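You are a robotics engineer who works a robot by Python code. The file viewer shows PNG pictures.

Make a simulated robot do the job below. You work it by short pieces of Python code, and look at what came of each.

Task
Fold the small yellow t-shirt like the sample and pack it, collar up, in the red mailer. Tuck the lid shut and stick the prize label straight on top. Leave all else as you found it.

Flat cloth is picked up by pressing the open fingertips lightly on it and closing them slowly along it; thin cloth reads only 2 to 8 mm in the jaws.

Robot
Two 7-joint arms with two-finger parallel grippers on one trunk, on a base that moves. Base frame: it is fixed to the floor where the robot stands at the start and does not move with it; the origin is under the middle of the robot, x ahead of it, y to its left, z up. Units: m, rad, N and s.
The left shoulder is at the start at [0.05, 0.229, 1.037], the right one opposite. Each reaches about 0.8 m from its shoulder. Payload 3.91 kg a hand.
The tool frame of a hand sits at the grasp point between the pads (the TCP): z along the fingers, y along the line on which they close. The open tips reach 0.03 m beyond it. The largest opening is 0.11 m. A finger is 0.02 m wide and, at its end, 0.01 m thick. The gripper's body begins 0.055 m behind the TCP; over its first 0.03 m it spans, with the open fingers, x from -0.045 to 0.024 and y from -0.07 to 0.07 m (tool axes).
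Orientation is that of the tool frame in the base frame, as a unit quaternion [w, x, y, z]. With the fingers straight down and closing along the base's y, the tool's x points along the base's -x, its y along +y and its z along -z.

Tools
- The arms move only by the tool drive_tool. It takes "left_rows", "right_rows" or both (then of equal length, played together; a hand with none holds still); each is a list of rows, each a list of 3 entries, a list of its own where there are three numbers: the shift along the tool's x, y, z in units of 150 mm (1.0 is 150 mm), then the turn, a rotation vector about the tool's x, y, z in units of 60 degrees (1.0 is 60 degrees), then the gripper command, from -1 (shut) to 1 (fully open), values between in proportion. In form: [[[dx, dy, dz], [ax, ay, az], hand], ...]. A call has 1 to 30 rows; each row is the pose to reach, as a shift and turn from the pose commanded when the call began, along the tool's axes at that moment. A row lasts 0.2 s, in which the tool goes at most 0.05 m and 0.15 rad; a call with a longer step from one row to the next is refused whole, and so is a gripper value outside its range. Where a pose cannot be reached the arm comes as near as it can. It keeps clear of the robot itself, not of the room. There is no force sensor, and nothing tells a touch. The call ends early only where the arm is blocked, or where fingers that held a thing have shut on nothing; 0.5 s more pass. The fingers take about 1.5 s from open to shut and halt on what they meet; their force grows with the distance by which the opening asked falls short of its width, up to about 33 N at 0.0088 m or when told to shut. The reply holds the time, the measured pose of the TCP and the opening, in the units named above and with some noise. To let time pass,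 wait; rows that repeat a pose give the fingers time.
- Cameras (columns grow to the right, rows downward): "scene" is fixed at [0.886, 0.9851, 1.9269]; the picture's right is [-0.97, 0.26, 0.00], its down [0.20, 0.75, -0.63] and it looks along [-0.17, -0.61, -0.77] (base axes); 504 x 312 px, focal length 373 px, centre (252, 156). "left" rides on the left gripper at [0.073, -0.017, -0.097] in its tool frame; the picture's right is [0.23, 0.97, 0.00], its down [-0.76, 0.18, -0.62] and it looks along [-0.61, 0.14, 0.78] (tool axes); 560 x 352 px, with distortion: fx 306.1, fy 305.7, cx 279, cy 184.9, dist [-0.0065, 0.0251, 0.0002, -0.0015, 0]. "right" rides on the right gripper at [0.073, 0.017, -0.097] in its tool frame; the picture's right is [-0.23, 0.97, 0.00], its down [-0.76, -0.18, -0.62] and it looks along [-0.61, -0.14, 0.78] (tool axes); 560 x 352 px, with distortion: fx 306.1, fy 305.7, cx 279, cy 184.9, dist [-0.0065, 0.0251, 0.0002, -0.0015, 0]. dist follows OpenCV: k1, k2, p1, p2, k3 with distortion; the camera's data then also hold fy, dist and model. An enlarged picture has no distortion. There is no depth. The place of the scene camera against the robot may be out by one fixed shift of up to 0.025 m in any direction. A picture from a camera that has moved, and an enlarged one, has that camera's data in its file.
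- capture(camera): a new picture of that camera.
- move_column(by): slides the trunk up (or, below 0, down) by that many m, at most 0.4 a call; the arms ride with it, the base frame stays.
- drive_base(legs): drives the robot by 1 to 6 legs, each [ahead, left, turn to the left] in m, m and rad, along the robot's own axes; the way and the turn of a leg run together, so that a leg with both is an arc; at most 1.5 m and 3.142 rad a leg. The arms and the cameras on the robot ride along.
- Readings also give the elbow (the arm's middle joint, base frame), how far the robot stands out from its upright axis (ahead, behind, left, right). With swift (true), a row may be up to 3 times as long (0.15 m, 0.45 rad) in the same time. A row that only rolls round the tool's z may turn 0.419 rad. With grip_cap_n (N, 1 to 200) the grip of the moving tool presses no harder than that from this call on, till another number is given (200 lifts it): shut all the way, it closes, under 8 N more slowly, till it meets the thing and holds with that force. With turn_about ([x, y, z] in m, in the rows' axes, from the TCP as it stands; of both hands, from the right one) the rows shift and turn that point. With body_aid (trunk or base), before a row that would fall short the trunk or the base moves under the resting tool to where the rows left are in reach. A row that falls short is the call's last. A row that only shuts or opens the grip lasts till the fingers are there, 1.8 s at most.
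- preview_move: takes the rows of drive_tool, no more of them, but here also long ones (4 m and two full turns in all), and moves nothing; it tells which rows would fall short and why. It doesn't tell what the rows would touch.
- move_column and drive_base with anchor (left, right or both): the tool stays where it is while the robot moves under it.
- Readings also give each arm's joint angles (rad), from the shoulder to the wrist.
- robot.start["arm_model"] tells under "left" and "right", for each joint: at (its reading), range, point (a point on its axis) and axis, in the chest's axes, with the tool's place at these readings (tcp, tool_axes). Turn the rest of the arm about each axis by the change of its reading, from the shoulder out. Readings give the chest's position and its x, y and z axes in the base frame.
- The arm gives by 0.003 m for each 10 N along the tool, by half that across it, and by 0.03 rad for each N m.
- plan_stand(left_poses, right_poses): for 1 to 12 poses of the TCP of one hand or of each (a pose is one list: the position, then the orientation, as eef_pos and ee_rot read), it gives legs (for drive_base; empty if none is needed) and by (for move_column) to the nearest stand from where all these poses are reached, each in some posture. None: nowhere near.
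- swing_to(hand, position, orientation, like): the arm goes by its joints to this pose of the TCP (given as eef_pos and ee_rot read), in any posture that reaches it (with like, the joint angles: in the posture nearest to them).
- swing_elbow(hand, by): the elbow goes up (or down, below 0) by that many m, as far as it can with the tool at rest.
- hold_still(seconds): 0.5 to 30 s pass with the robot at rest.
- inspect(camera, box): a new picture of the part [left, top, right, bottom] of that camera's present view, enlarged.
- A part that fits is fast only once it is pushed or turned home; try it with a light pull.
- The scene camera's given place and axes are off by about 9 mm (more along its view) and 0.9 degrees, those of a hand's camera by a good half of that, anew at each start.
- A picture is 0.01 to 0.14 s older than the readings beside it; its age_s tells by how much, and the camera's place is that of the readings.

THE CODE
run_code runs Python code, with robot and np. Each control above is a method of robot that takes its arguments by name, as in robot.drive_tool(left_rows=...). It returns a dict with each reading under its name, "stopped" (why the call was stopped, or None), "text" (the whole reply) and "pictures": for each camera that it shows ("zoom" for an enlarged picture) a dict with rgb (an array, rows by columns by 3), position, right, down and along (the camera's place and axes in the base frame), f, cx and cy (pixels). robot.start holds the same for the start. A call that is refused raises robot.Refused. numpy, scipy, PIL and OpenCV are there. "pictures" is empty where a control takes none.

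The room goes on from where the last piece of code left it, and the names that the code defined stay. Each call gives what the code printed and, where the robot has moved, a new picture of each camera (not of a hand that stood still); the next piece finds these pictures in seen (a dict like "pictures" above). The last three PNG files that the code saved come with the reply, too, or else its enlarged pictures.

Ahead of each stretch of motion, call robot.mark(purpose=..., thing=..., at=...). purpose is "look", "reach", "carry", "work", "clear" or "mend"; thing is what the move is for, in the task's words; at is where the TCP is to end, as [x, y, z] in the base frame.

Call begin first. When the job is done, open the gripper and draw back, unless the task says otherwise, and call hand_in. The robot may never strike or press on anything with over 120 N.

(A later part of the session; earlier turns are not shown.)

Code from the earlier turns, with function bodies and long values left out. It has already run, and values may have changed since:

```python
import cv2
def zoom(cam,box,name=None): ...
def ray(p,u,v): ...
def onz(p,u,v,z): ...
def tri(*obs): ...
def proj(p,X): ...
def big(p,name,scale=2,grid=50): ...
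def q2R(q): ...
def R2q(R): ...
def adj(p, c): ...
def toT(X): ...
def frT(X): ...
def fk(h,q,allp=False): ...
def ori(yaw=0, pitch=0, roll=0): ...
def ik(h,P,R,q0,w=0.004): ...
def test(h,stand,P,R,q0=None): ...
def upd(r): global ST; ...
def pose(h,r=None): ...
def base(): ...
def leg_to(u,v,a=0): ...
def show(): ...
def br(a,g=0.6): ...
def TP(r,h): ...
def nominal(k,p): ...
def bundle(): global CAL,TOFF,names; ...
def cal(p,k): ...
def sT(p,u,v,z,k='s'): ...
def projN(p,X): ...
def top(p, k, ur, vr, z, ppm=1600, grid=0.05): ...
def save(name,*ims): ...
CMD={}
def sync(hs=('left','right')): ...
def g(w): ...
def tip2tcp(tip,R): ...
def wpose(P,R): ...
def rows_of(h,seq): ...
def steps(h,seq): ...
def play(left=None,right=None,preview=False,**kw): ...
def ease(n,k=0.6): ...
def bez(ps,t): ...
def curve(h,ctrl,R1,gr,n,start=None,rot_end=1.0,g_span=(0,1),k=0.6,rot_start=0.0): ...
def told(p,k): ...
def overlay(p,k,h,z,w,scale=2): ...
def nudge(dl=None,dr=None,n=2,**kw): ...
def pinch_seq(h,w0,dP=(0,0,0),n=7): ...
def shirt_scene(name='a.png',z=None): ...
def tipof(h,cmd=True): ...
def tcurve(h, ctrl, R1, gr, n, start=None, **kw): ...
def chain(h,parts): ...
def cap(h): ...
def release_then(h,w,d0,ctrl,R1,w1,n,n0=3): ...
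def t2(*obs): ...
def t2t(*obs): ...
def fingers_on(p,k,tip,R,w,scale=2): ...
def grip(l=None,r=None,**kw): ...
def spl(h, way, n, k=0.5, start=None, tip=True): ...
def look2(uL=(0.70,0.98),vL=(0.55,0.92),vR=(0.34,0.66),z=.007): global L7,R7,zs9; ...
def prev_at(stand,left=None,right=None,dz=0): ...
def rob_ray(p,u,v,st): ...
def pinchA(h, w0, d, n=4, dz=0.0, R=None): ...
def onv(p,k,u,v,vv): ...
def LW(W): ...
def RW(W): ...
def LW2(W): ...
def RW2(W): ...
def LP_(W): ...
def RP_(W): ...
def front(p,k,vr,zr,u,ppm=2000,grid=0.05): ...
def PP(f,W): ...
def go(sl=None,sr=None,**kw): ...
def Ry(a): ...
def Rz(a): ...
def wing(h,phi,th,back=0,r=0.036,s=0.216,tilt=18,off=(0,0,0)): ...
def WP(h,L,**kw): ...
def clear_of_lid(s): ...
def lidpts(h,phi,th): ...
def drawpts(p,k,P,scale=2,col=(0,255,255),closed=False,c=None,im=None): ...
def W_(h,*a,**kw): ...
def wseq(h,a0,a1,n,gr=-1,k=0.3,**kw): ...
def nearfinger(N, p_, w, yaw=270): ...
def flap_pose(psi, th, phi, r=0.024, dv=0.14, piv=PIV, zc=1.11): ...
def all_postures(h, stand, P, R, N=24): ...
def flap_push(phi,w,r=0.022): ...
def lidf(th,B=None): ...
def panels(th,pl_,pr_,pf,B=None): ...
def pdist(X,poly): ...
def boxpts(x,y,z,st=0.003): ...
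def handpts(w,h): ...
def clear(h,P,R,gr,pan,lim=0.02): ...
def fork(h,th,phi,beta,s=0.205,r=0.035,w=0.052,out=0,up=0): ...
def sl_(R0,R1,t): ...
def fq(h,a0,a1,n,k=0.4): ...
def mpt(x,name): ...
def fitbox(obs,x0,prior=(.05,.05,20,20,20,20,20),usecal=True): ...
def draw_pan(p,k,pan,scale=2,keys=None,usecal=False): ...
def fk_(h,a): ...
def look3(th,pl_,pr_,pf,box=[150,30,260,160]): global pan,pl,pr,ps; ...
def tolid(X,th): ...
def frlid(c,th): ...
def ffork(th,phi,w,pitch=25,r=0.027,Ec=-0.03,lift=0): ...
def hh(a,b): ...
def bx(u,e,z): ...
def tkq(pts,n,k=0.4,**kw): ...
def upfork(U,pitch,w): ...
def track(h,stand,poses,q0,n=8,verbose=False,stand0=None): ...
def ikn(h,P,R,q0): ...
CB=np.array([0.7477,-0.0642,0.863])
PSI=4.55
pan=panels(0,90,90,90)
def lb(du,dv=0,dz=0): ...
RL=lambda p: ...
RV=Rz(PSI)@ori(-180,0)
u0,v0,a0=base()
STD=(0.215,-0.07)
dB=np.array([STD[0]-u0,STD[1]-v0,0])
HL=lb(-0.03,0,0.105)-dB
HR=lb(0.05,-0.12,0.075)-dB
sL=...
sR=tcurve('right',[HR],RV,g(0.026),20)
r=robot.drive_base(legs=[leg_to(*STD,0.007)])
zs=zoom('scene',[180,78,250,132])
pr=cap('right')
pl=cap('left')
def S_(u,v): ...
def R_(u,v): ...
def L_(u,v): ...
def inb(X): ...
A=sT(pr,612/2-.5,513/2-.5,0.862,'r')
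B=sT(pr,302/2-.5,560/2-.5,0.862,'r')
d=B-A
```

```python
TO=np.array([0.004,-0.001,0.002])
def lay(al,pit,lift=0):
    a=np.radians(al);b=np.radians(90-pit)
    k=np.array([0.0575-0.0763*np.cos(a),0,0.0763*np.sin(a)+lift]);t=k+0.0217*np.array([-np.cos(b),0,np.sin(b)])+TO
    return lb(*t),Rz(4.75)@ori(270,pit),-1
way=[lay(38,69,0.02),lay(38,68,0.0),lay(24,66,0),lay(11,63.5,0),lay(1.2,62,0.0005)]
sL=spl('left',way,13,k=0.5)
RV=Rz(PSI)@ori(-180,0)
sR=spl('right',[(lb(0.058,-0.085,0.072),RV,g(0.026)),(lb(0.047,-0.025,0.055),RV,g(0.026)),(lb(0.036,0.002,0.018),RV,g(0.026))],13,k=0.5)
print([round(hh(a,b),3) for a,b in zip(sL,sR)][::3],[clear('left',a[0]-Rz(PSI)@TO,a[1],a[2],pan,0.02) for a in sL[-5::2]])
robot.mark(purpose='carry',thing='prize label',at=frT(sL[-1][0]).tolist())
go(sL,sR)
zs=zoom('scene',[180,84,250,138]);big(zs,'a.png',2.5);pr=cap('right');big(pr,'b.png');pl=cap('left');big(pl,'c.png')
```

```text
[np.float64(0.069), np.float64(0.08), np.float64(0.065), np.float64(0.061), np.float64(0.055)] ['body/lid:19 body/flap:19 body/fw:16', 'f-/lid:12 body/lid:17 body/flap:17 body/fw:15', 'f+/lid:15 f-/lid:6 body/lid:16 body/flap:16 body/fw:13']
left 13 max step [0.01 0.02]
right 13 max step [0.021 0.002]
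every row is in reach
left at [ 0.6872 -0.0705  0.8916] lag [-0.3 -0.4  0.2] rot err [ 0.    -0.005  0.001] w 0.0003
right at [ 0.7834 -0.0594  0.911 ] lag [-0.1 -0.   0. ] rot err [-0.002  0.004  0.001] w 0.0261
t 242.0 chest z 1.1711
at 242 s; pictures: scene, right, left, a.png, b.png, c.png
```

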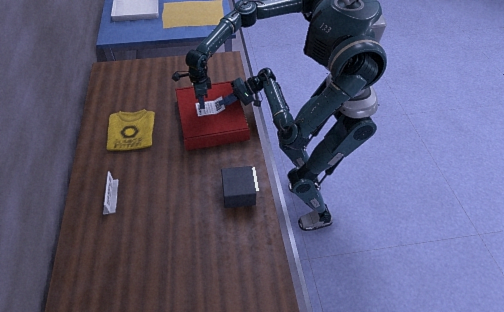

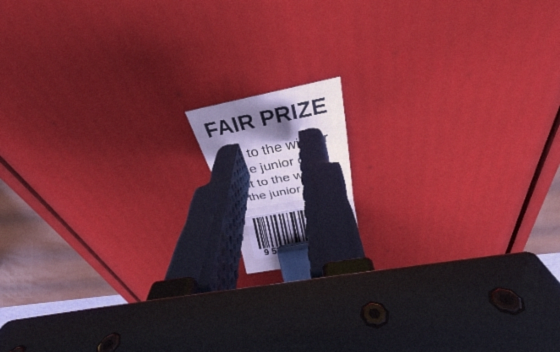

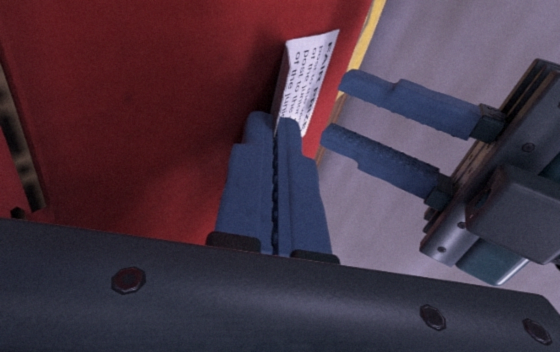

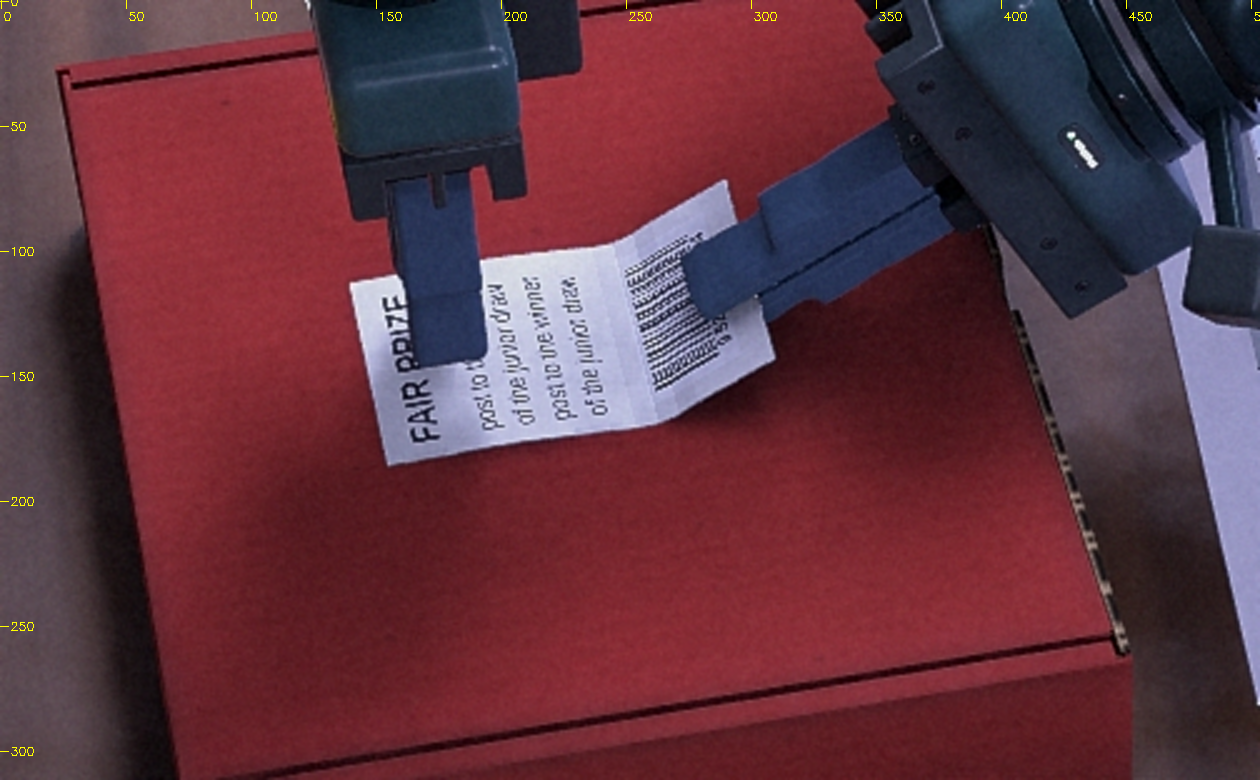

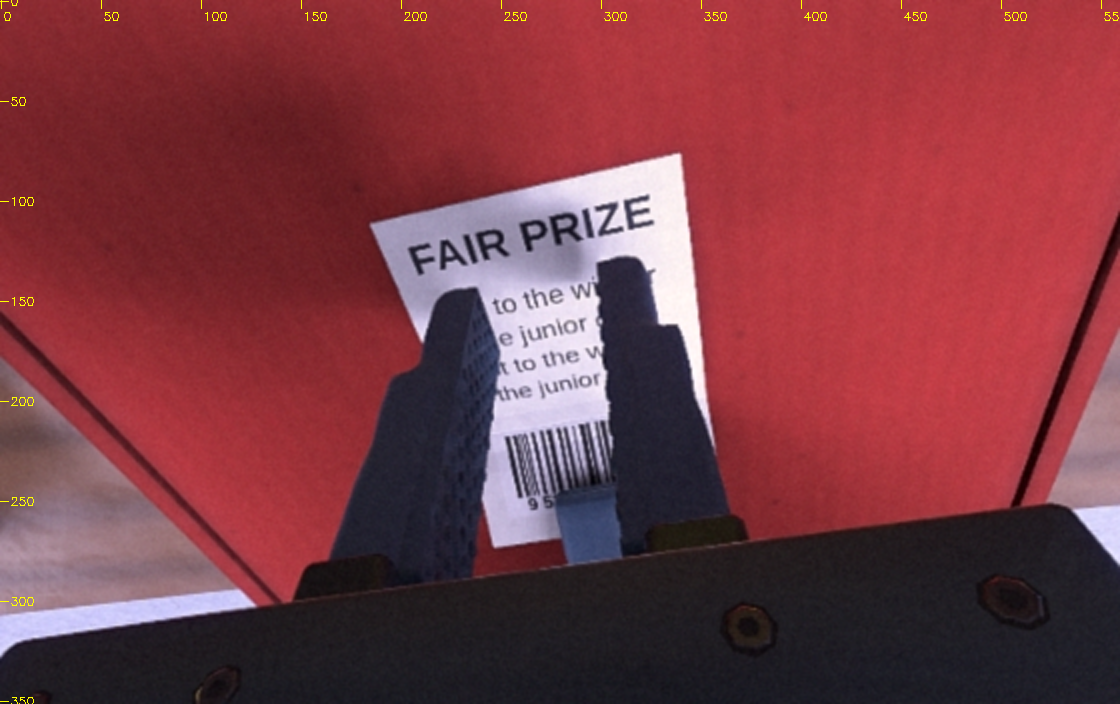

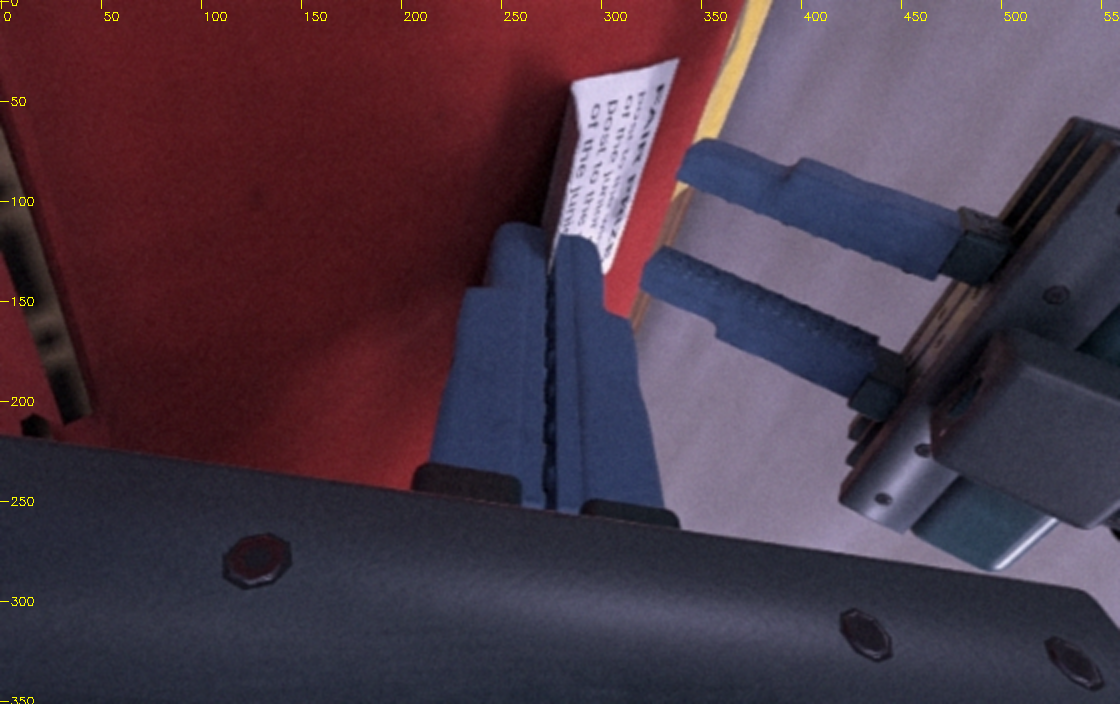

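```python
for nm,ob in (('far-',[S_(350,282),R_(681,153)]),('far+',[S_(388,465),R_(370,223)]),('near+',[S_(775,359),R_(494,547)]),('kink+',[S_(662,423),L_(572,83)]),('far+L',[S_(388,465),L_(679,59)])):
    X,e=t2(*ob);print(nm,inb(X),e)
A=sT(pr,681/2-.5,153/2-.5,0.863,'r');B=sT(pr,370/2-.5,223/2-.5,0.863,'r');d=B-A;print('R far',np.degrees(np.arctan2(-d[0],d[1])).round(2),np.linalg.norm(d).round(4),inb(A),inb(B))
for a,b in(((1118,224),(1016,506)),((0,316),(282,603))):
    A=sT(pr,a[0]/2-.5,a[1]/2-.5,0.863,'r');B=sT(pr,b[0]/2-.5,b[1]/2-.5,0.863,'r');d=A-B;print('R box gap',np.degrees(np.arctan2(d[1],d[0])).round(2),inb(A),inb(B))
A=sT(zs,350/2.5-.5,282/2.5-.5,.863);B=sT(zs,388/2.5-.5,465/2.5-.5,.863);d=B-A;print('S far',np.degrees(np.arctan2(-d[0],d[1])).round(2),inb(A),inb(B))
A=sT(zs,58/2.5-.5,70/2.5-.5,.863);B=sT(zs,179/2.5-.5,778/2.5-.5,.863);d=B-A;print('S rear edge',np.degrees(np.arctan2(-d[0],d[1])).round(2))
```

```text
far- [ 0.057  -0.0354  0.0041] [0.0008, 0.0008]
far+ [0.0568 0.0402 0.0036] [0.0007, 0.0007]
near+ [-0.0529  0.0402  0.0207] [0.0007, 0.0007]
kink+ [-0.0206  0.0366  0.0024] [0.0014, 0.0014]
far+L [0.0562 0.0357 0.002 ] [0.0017, 0.0017]
R far 4.65 0.0774 [ 0.0563 -0.0356  0.    ] [0.0562 0.0418 0.    ]
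R box gap 4.82 [ 0.0142 -0.1382  0.    ] [-0.0965 -0.1387  0.    ]
R box gap 5.35 [0.0527 0.152  0.    ] [-0.0971  0.1499  0.    ]
S far 4.57 [ 0.056  -0.0405  0.    ] [0.056  0.0361 0.    ]
S rear edge 4.85
at 242 s; pictures: none, as the robot has not moved
```

```python
sR=tcurve('right',[lb(0.036,0.002,-0.0055)],RV,g(0.026),4,k=0.7)
robot.mark(purpose='work',thing='prize label',at=frT(sR[-1][0]).tolist())
go(None,sR)
zs=zoom('scene',[180,84,250,138]);big(zs,'a.png',2.5);pl=cap('left');big(pl,'c.png')
```

```text
right 4 max step [0.008 0.   ]
every row is in reach
right at [ 0.7832 -0.0589  0.8921] lag [-0.2  0.4  4.6] rot err [0.004 0.    0.003] w 0.0261
t 243.2 chest z 1.1714
at 243 s; pictures: scene, right, a.png, c.png
```

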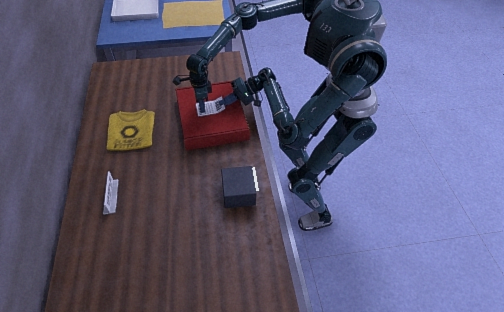

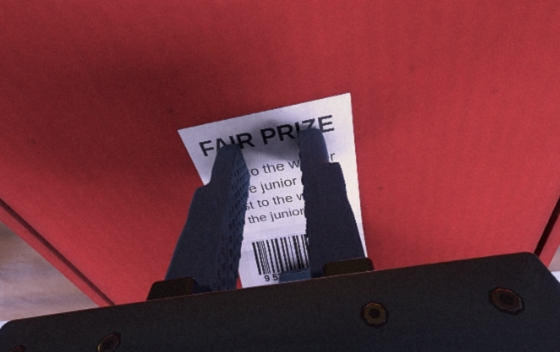

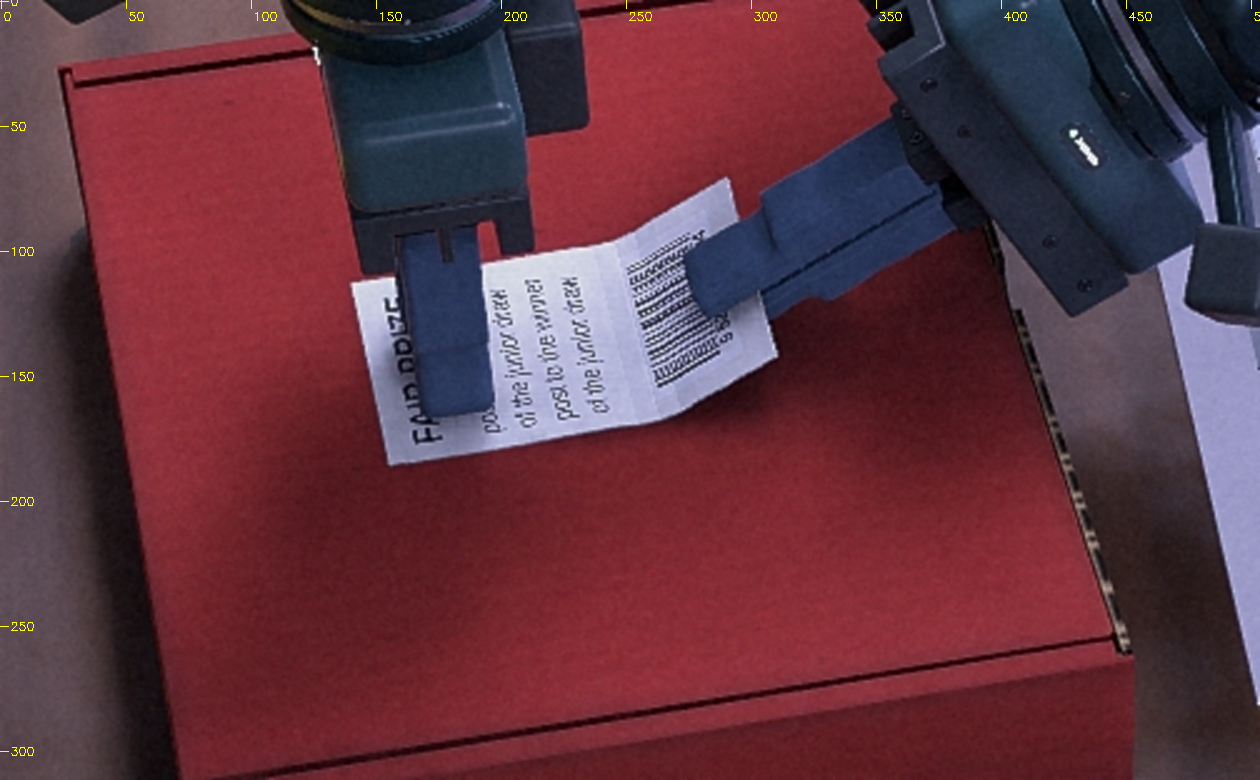

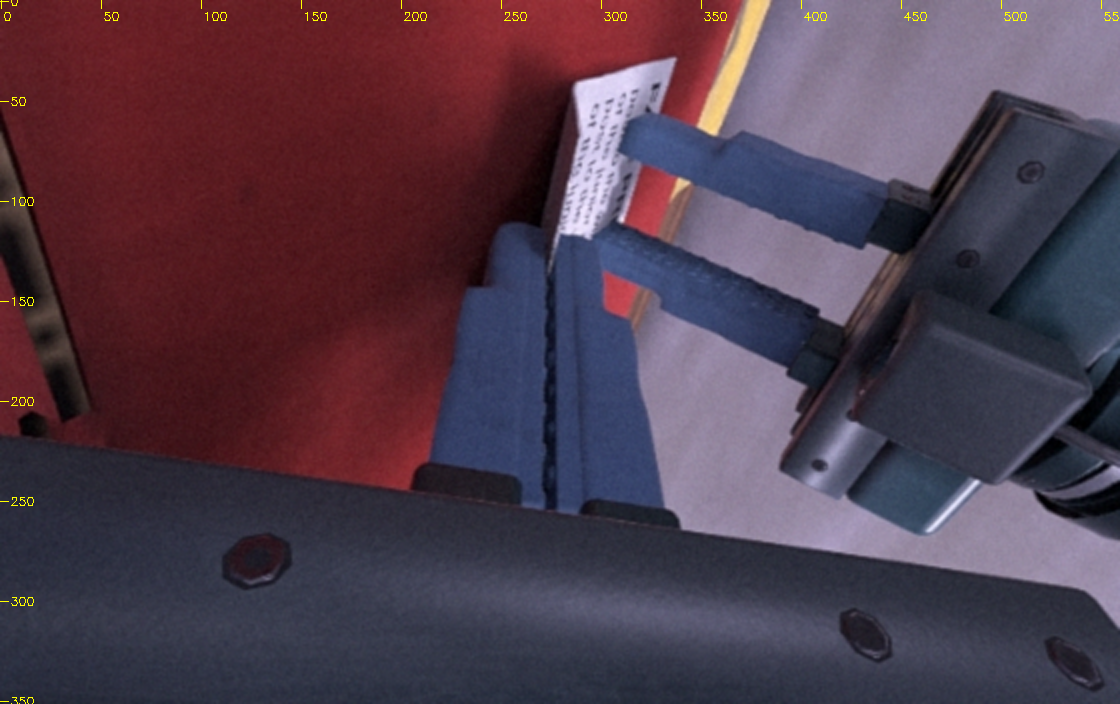

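```python
P,R=CMD['left'];yu=R[:,1]*np.sign(R[2,1]);zz=R[:,2]
sL=[(P+yu*0.003,R,-1),(P+yu*0.0062,R,g(0.013)),(P+yu*0.0068-zz*0.004,R,g(0.013)),(P+yu*0.007-zz*0.014,R,g(0.013)),(P+yu*0.007-zz*0.028,R,g(0.013))]
t0=sL[-1][0]+zz*0.03
sL+=spl('left',[(t0-zz*0.035+[0,0.015,0.012],R,g(0.035)),(np.array([0.61,0.04,0.96]),ori(270,64),g(0.08)),(np.array([0.585,0.13,0.99]),ori(270,64),1)],10,k=0.3,start=sL[-1])
print([clear('left',a[0]-Rz(PSI)@TO,a[1],a[2],pan,0.016) for a in sL[:7]])
robot.mark(purpose='clear',thing='prize label',at=frT(sL[-1][0]).tolist())
go(sL,None)
zs=zoom('scene',[180,84,250,138]);big(zs,'a.png',2.5);pr=cap('right');big(pr,'b.png')
```

```text
['f-/lid:9 body/lid:16 body/flap:16 body/fw:13', 'f-/lid:6 body/lid:16 body/flap:16 body/fw:13', 'f-/lid:9', 'f-/lid:13', '', '', '']
left 15 max step [0.048 0.031]
left hand would fall short: row 12, 13, 14, 15 (row 12: joint 4 at its end (1 is at the shoulder); short by 0.032 m and 0.017 rad; the last pose is in reach with the trunk moved by -0.3 m; with body_aid the robot looks for a place from which the rows are in reach)
at 243 s; pictures: scene, a.png, b.png
```

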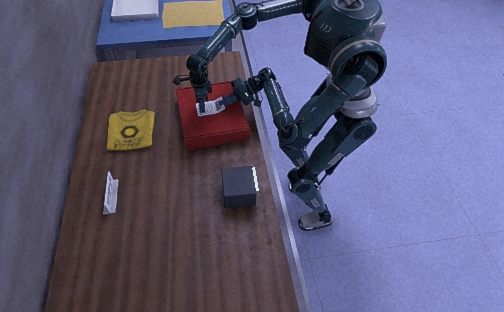

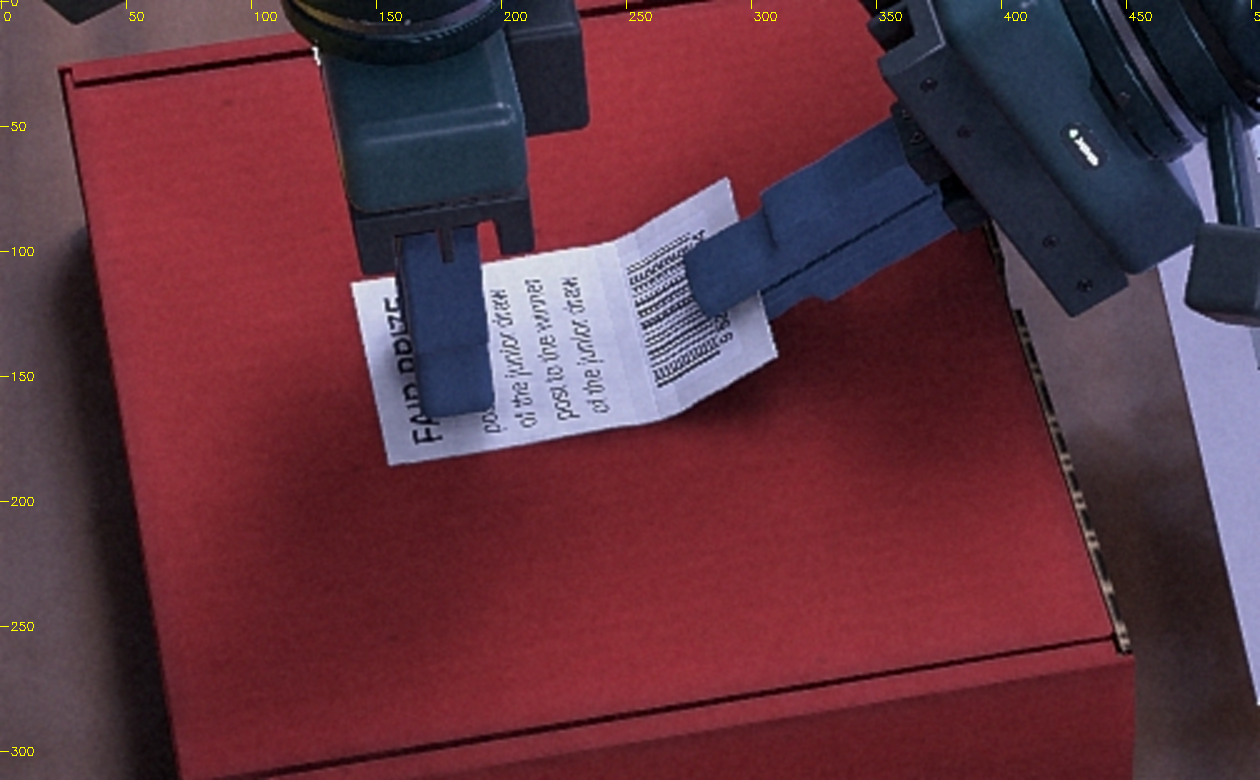

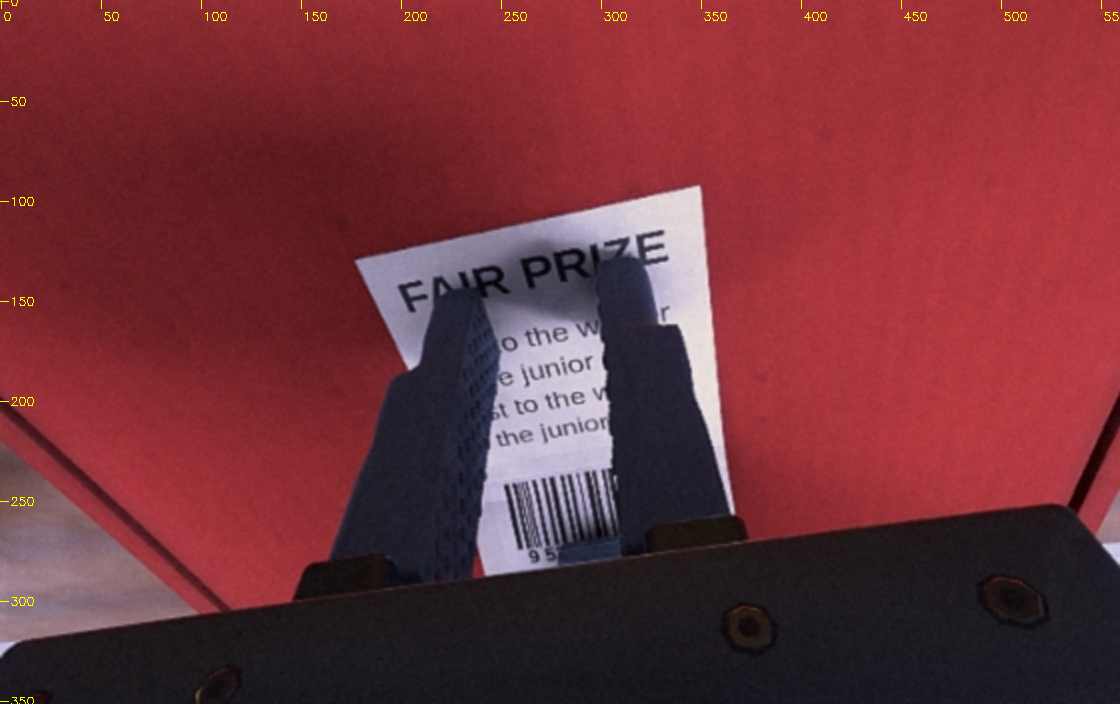

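```python
s0=sL[:5]
sL=s0+spl('left',[(t0-zz*0.025+[0,0.006,0.012],Rz(4)@ori(270,58),g(0.03)),(np.array([0.652,-0.02,0.955]),ori(270,48),g(0.075)),(np.array([0.655,0.04,0.985]),ori(270,38),1)],9,k=0.3,start=s0[-1])
print([clear('left',a[0]-Rz(PSI)@TO,a[1],a[2],pan,0.02) for a in sL[4:]])
print(hh(sL[-1],(tip2tcp(lb(-0.042),RV),RV,g(0.026))))
play(sL,None,preview=True);
```

```text
['', '', '', '', '', '', '', '', '', '']
0.029873471428303676
left 14 max step [0.027 0.073]
every row is in reach
at 243 s; pictures: scene
```

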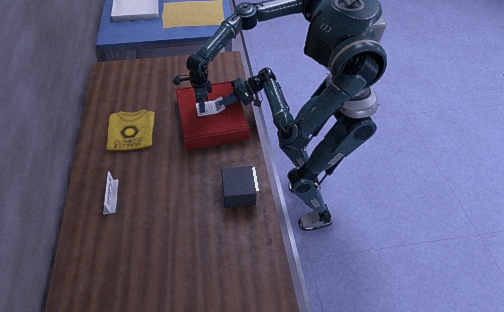

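```python
sL=s0+spl('left',[(t0-zz*0.025+[0,0.008,0.012],Rz(4)@ori(270,57),g(0.03)),(np.array([0.655,0.01,0.955]),ori(270,45),g(0.075)),(np.array([0.665,0.115,0.975]),ori(270,32),1)],10,k=0.3,start=s0[-1])
print(hh(sL[-1],(tip2tcp(lb(-0.042),RV),RV,g(0.026))))
robot.mark(purpose='clear',thing='prize label',at=frT(sL[-1][0]).tolist())
go(sL,None)
zs=zoom('scene',[180,84,250,138]);big(zs,'a.png',2.5);pr=cap('right');big(pr,'b.png')
```

```text
0.08250133222342053
left 15 max step [0.036 0.077]
every row is in reach
left at [0.6477 0.1143 1.0009] lag [-1.4 -0.7  0.5] rot err [-0.    -0.004  0.002] w 0.1099
t 247.4 chest z 1.1711
at 247 s; pictures: scene, left, a.png, b.png
```

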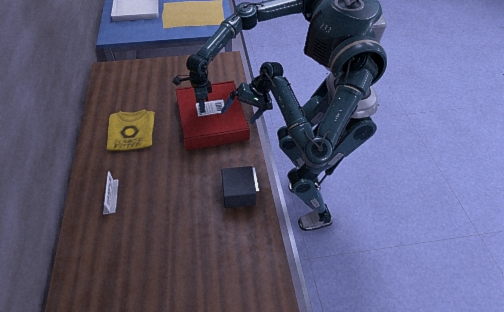

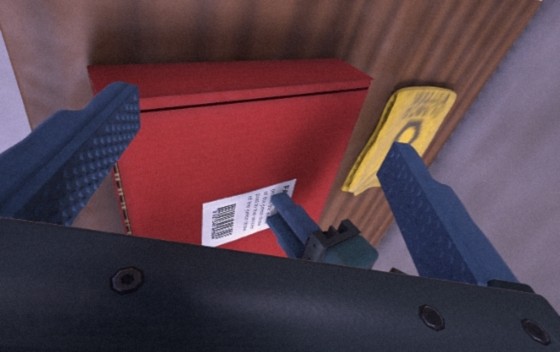

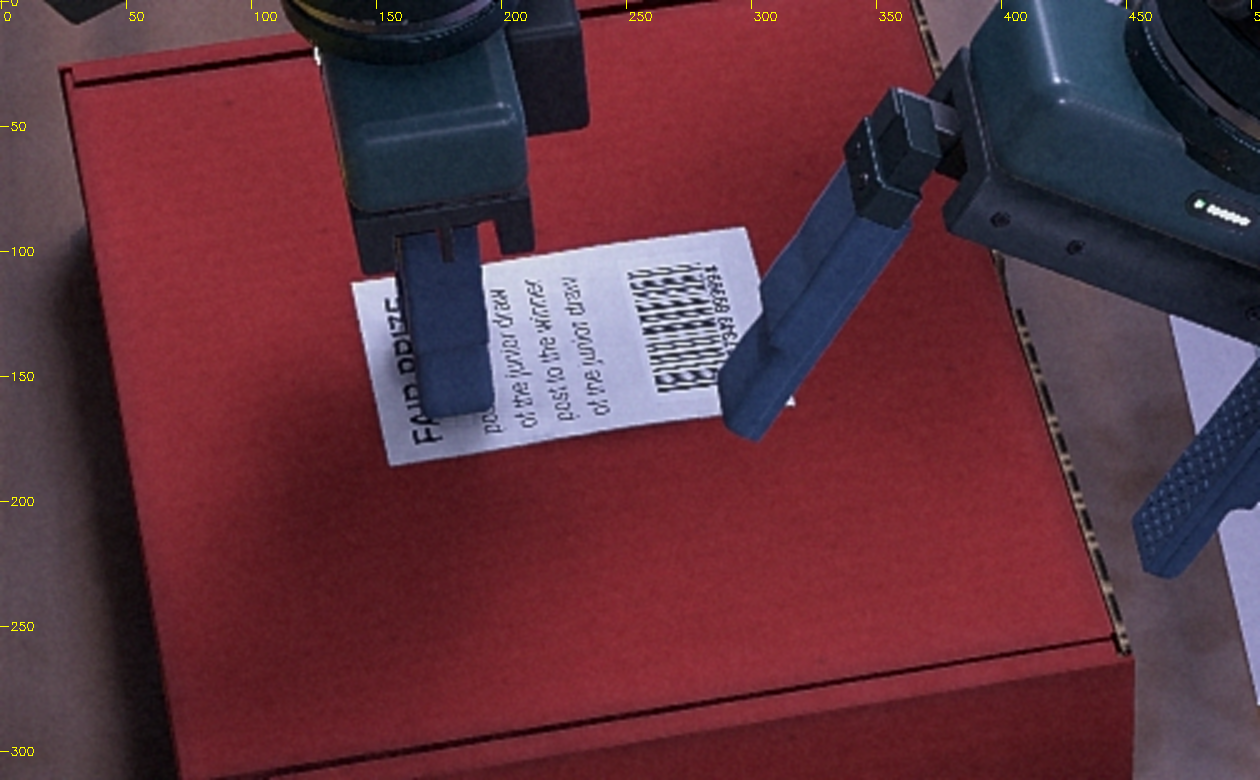

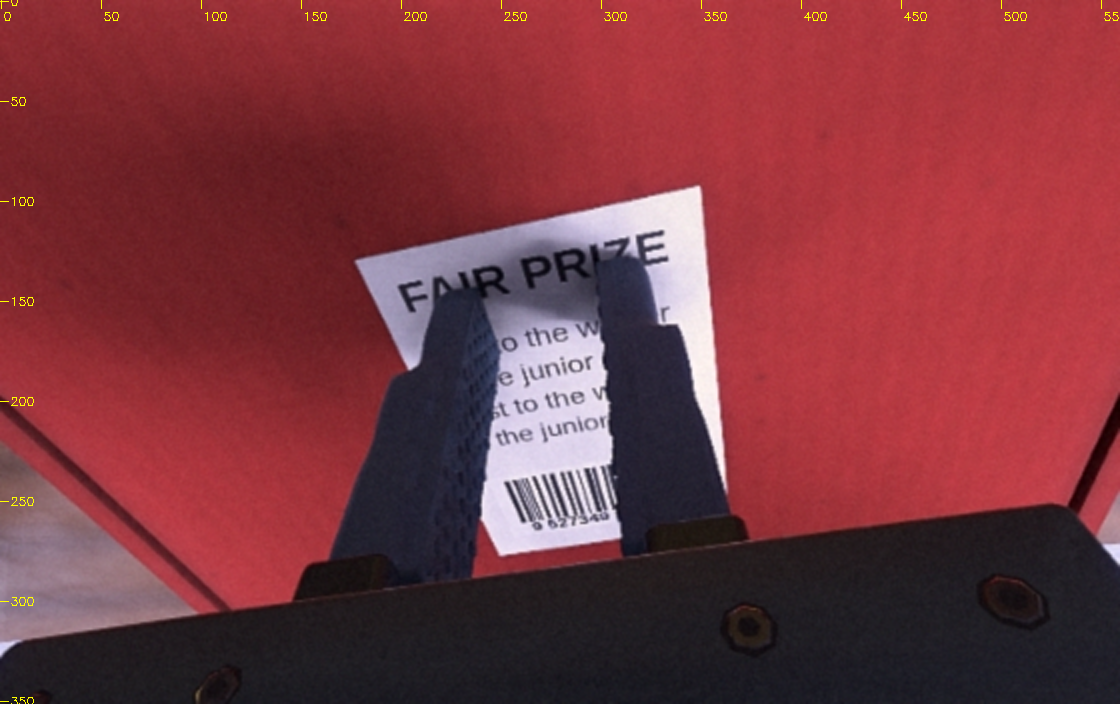

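```python
def dab(a,b):
    pts=[(a,0.003),(a*0.75+b*0.25,0.009),(a*0.25+b*0.75,0.009),(b,0.003),(b,-0.005)]
    return [(tip2tcp(lb(u,0.002,z),RV),RV,g(0.026)) for u,z in pts]
for a,b in((0.036,-0.001),(-0.001,-0.040)):
    s=dab(a,b);robot.mark(purpose='work',thing='prize label',at=frT(s[-1][0]).tolist())
    if not go(None,s): break
zs=zoom('scene',[180,84,250,138]);big(zs,'a.png',2.5);pl=cap('left');big(pl,'b.png')
```

```text
right 5 max step [0.019 0.   ]
every row is in reach
right at [ 0.7468 -0.0617  0.8918] lag [0.2 0.6 3.8] rot err [ 0.002 -0.002  0.001] w 0.0258
t 248.8 chest z 1.1713
right 5 max step [0.02 0.  ]
every row is in reach
right at [ 0.7073 -0.0656  0.8901] lag [-0.4 -0.2  2.1] rot err [0.    0.    0.001] w 0.0258
t 250.3 chest z 1.1712
at 250 s; pictures: scene, right, a.png, b.png
```

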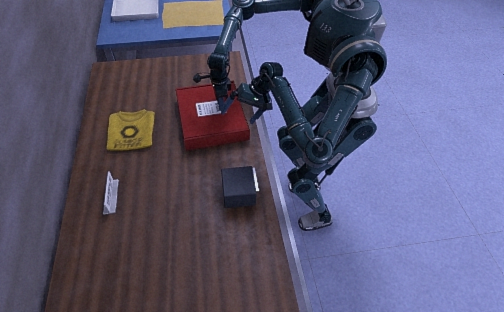

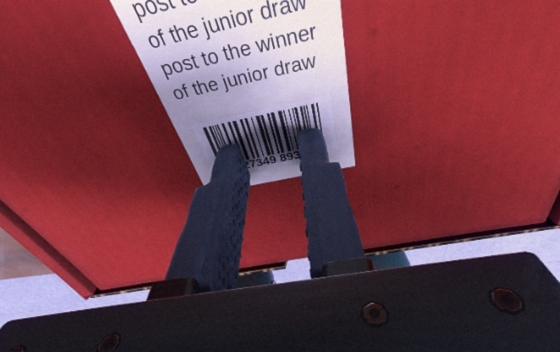

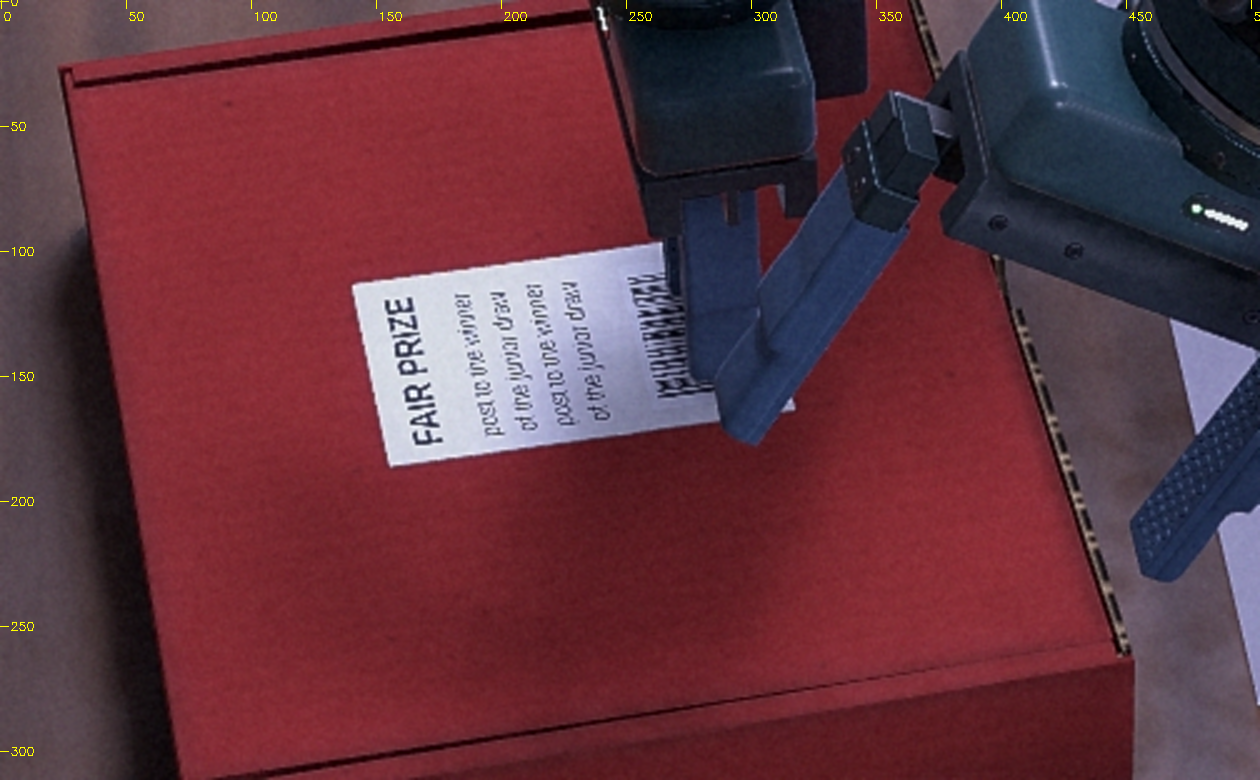

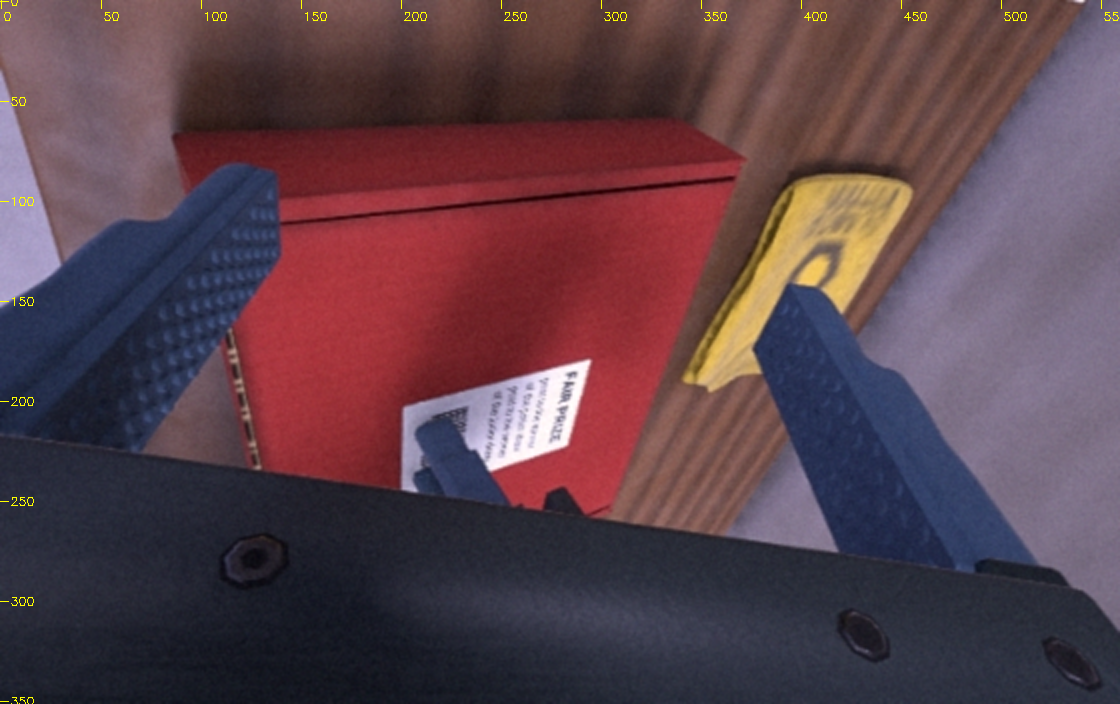

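```python
tr=tipof('right')
sR=spl('right',[(tr+[0,0,0.03],RV,g(0.035)),(tr+[-0.015,-0.07,0.10],RV,g(0.08)),(np.array([0.67,-0.25,0.99]),Rz(PSI)@ori(-180,5),1)],10,k=0.4)
robot.mark(purpose='clear',thing='red mailer with the prize label',at=frT(sR[-1][0]+[-0.15,0,0]).tolist())
ok=go(None,sR)
if ok:
    r=robot.drive_base(legs=[[-0.15,0,0]]);upd(r);print(r.get('stopped'));sync();show()
zb=zoom('scene',[168,76,258,156]);big(zb,'a.png',3,0)
im=top(zb,'s',(0.60,0.91),(-0.24,0.13),0.8615,ppm=3000);save('b.png',br(im,.85))
za=zoom('scene',[60,40,300,230]);big(za,'c.png',2.5,0)
```

```text
right 10 max step [0.044 0.027]
every row is in reach
right at [ 0.6674 -0.2497  1.0197] lag [-0.   0.5 -0.2] rot err [-0.    -0.001  0.001] w 0.1099
t 252.8 chest z 1.1718
None
left [0.5    0.1136 1.    ] z-axis [ 0.533  0.001 -0.846] y-axis [0.846 0.001 0.533] w 0.1099 q [ 0.85  0.81 -0.81  2.31  0.78 -1.79 -0.5 ]
right [ 0.5173 -0.2516  1.0201] z-axis [ 0.09   0.005 -0.996] y-axis [ 0.078 -0.997  0.002] w 0.1099 q [ 1.75  0.79 -1.67  1.9  -1.52  1.51  1.03]
base [ 0.0689 -0.0777 -0.0009] chest z 1.1719 t 254.4
at 254 s; pictures: scene, right, left, a.png, b.png, c.png
```

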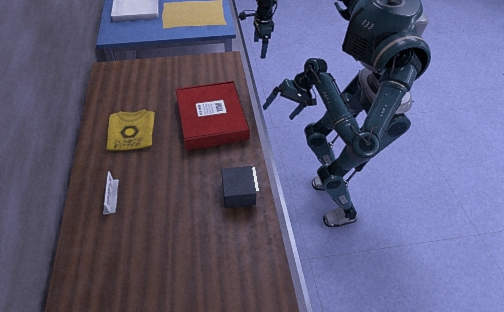

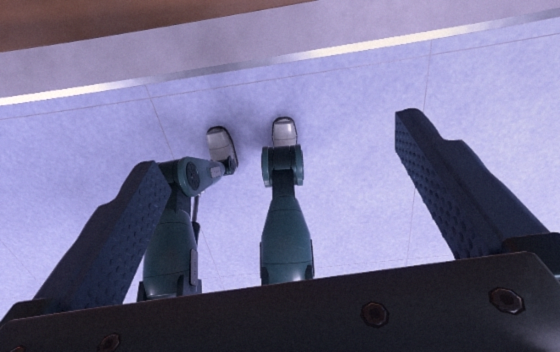

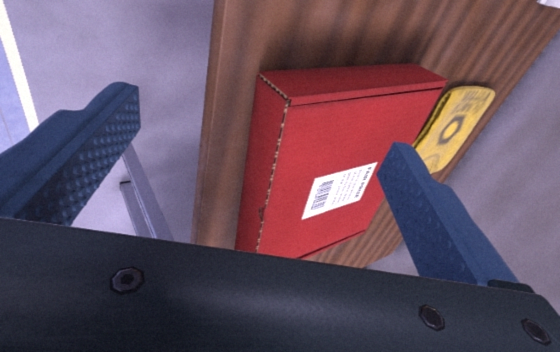

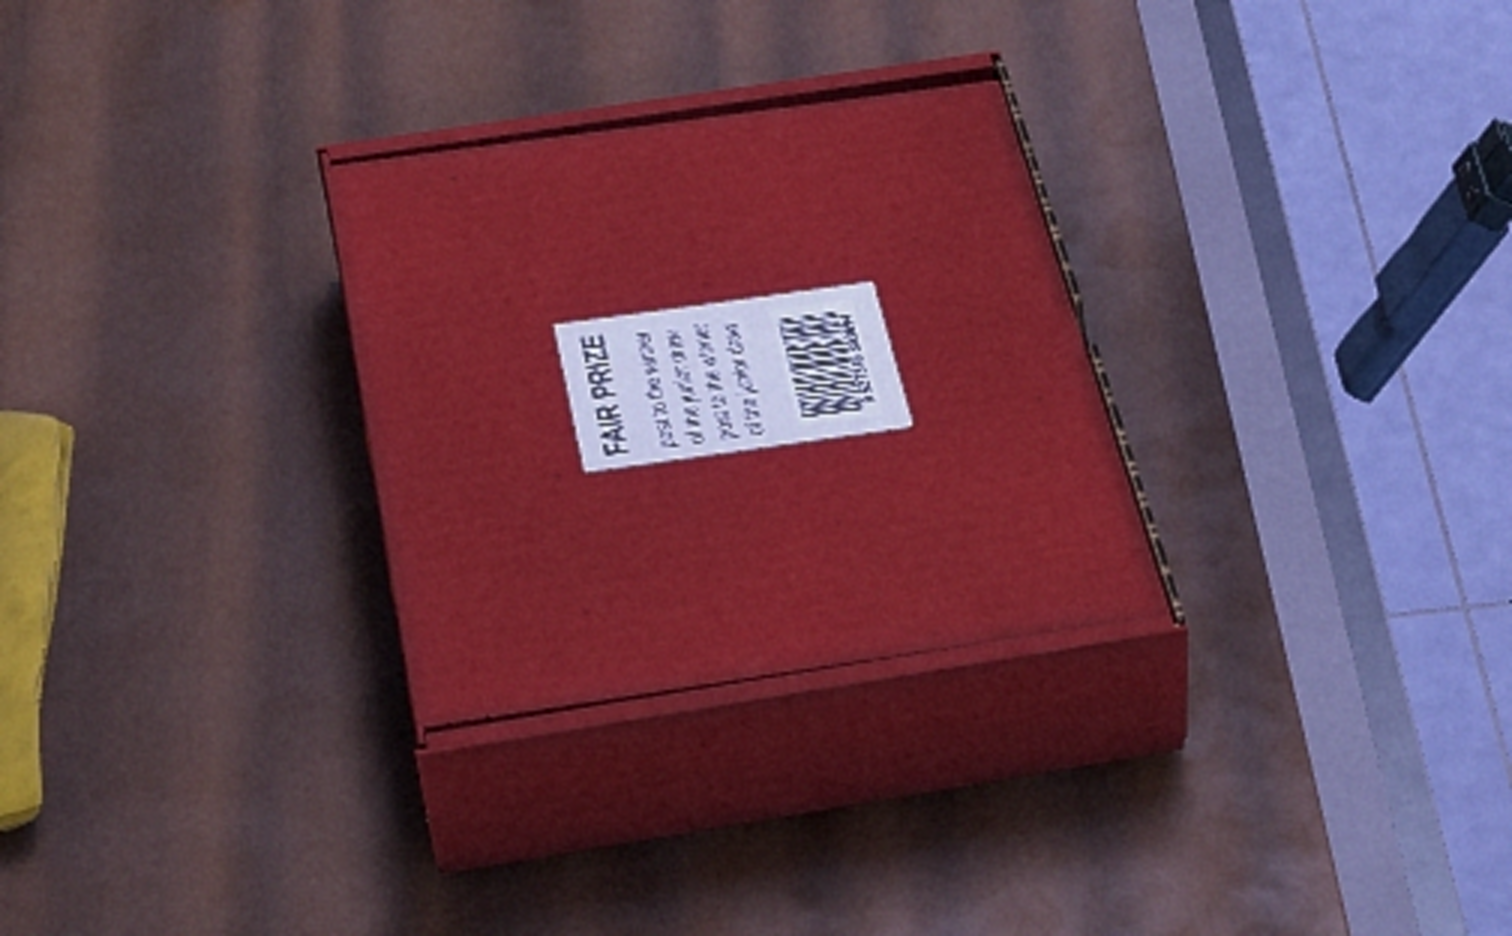

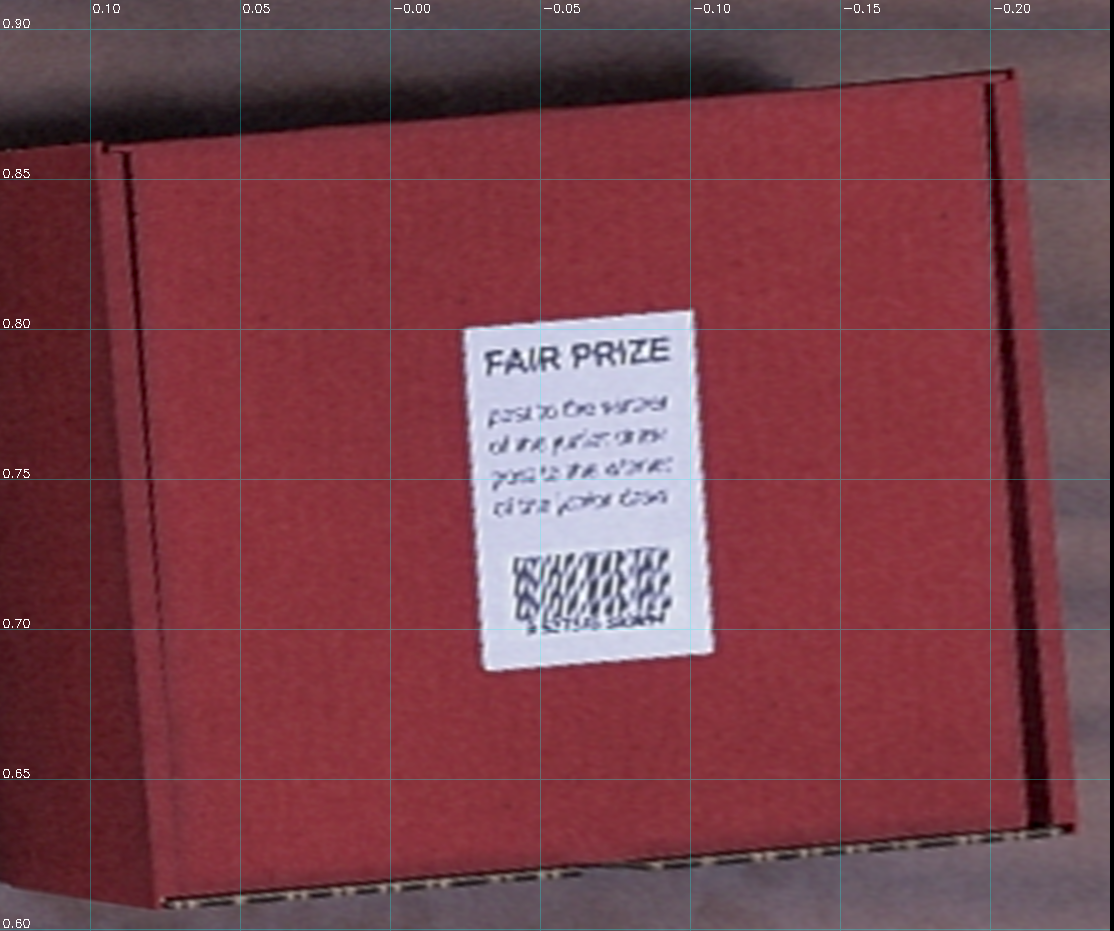

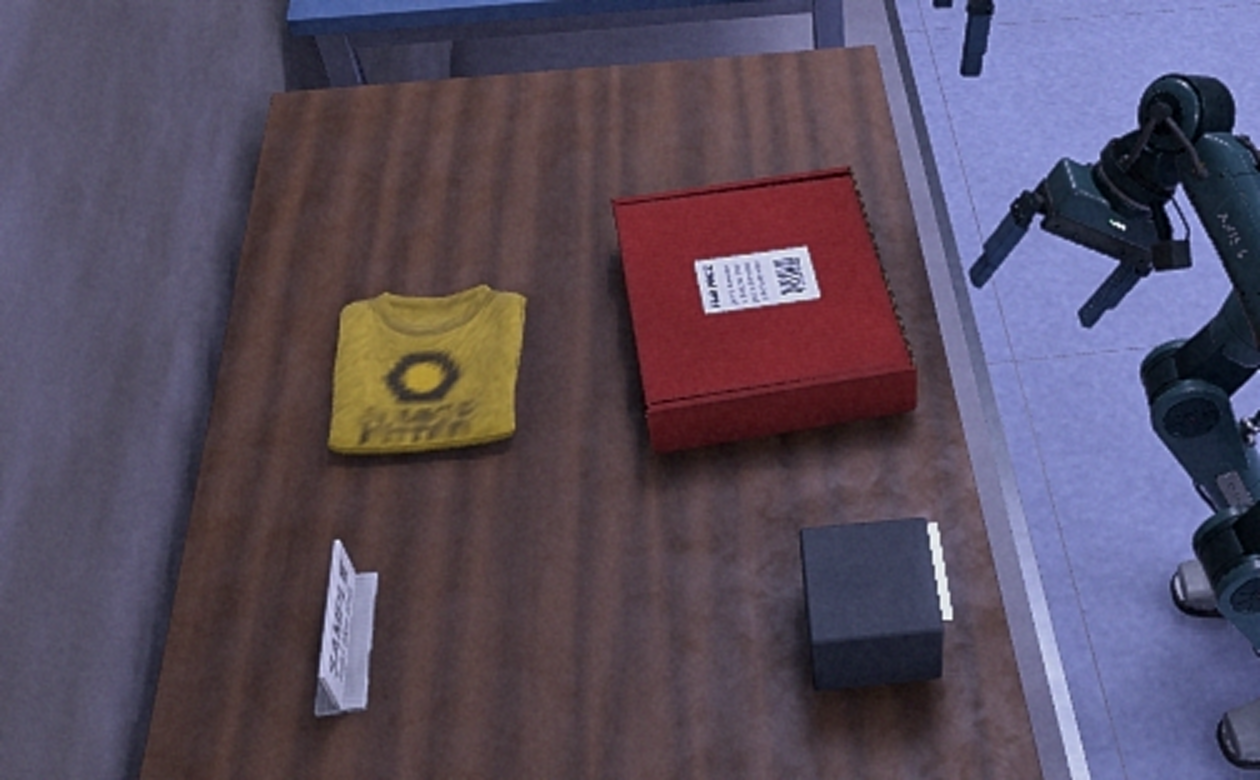

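```python
a=robot.start['pictures']['scene']['rgb'];b=cap('scene')['rgb']
save('a.png',*[cv2.resize(i[0:260,40:310],None,fx=2.4,fy=2.4,interpolation=cv2.INTER_CUBIC) for i in(a,b)])
zl=zoom('left',[235,60,400,240]);big(zl,'b.png',2,0)
c=[sT(zb,u/3-.5,v/3-.5,z) for u,v,z in((553,324,.8615),(584,473,.8615),(914,426,.8595),(873,280,.8595))]
for i,j in((0,1),(3,2)): d=c[j]-c[i];print('label end edge',np.degrees(np.arctan2(-d[0],d[1])).round(2))
for i,j in((3,0),(2,1)): d=c[j]-c[i];print('label side edge',np.degrees(np.arctan2(d[1],d[0])).round(2))
print('label centre from lid centre',inb(np.mean(c,0)),'box direction',PSI)
for nm,box in(('sample',(100,104,160,156)),('card',(98,166,124,218)),('dispenser',(218,196,260,212))):
    x0,y0,x1,y1=box;s,_=cv2.phaseCorrelate(a[y0:y1,x0:x1].mean(2).astype(np.float32),b[y0:y1,x0:x1].mean(2).astype(np.float32));print(nm,'shift px',np.round(s,2))
```

```text
label end edge 4.58
label end edge 4.64
label side edge 4.73
label side edge 4.64
label centre from lid centre [-0.0014 -0.0031 -0.0025] box direction 4.55
sample shift px [ 0.06 -0.06]
card shift px [0.57 0.05]
dispenser shift px [0.5  0.68]
at 254 s; pictures: a.png, b.png
```

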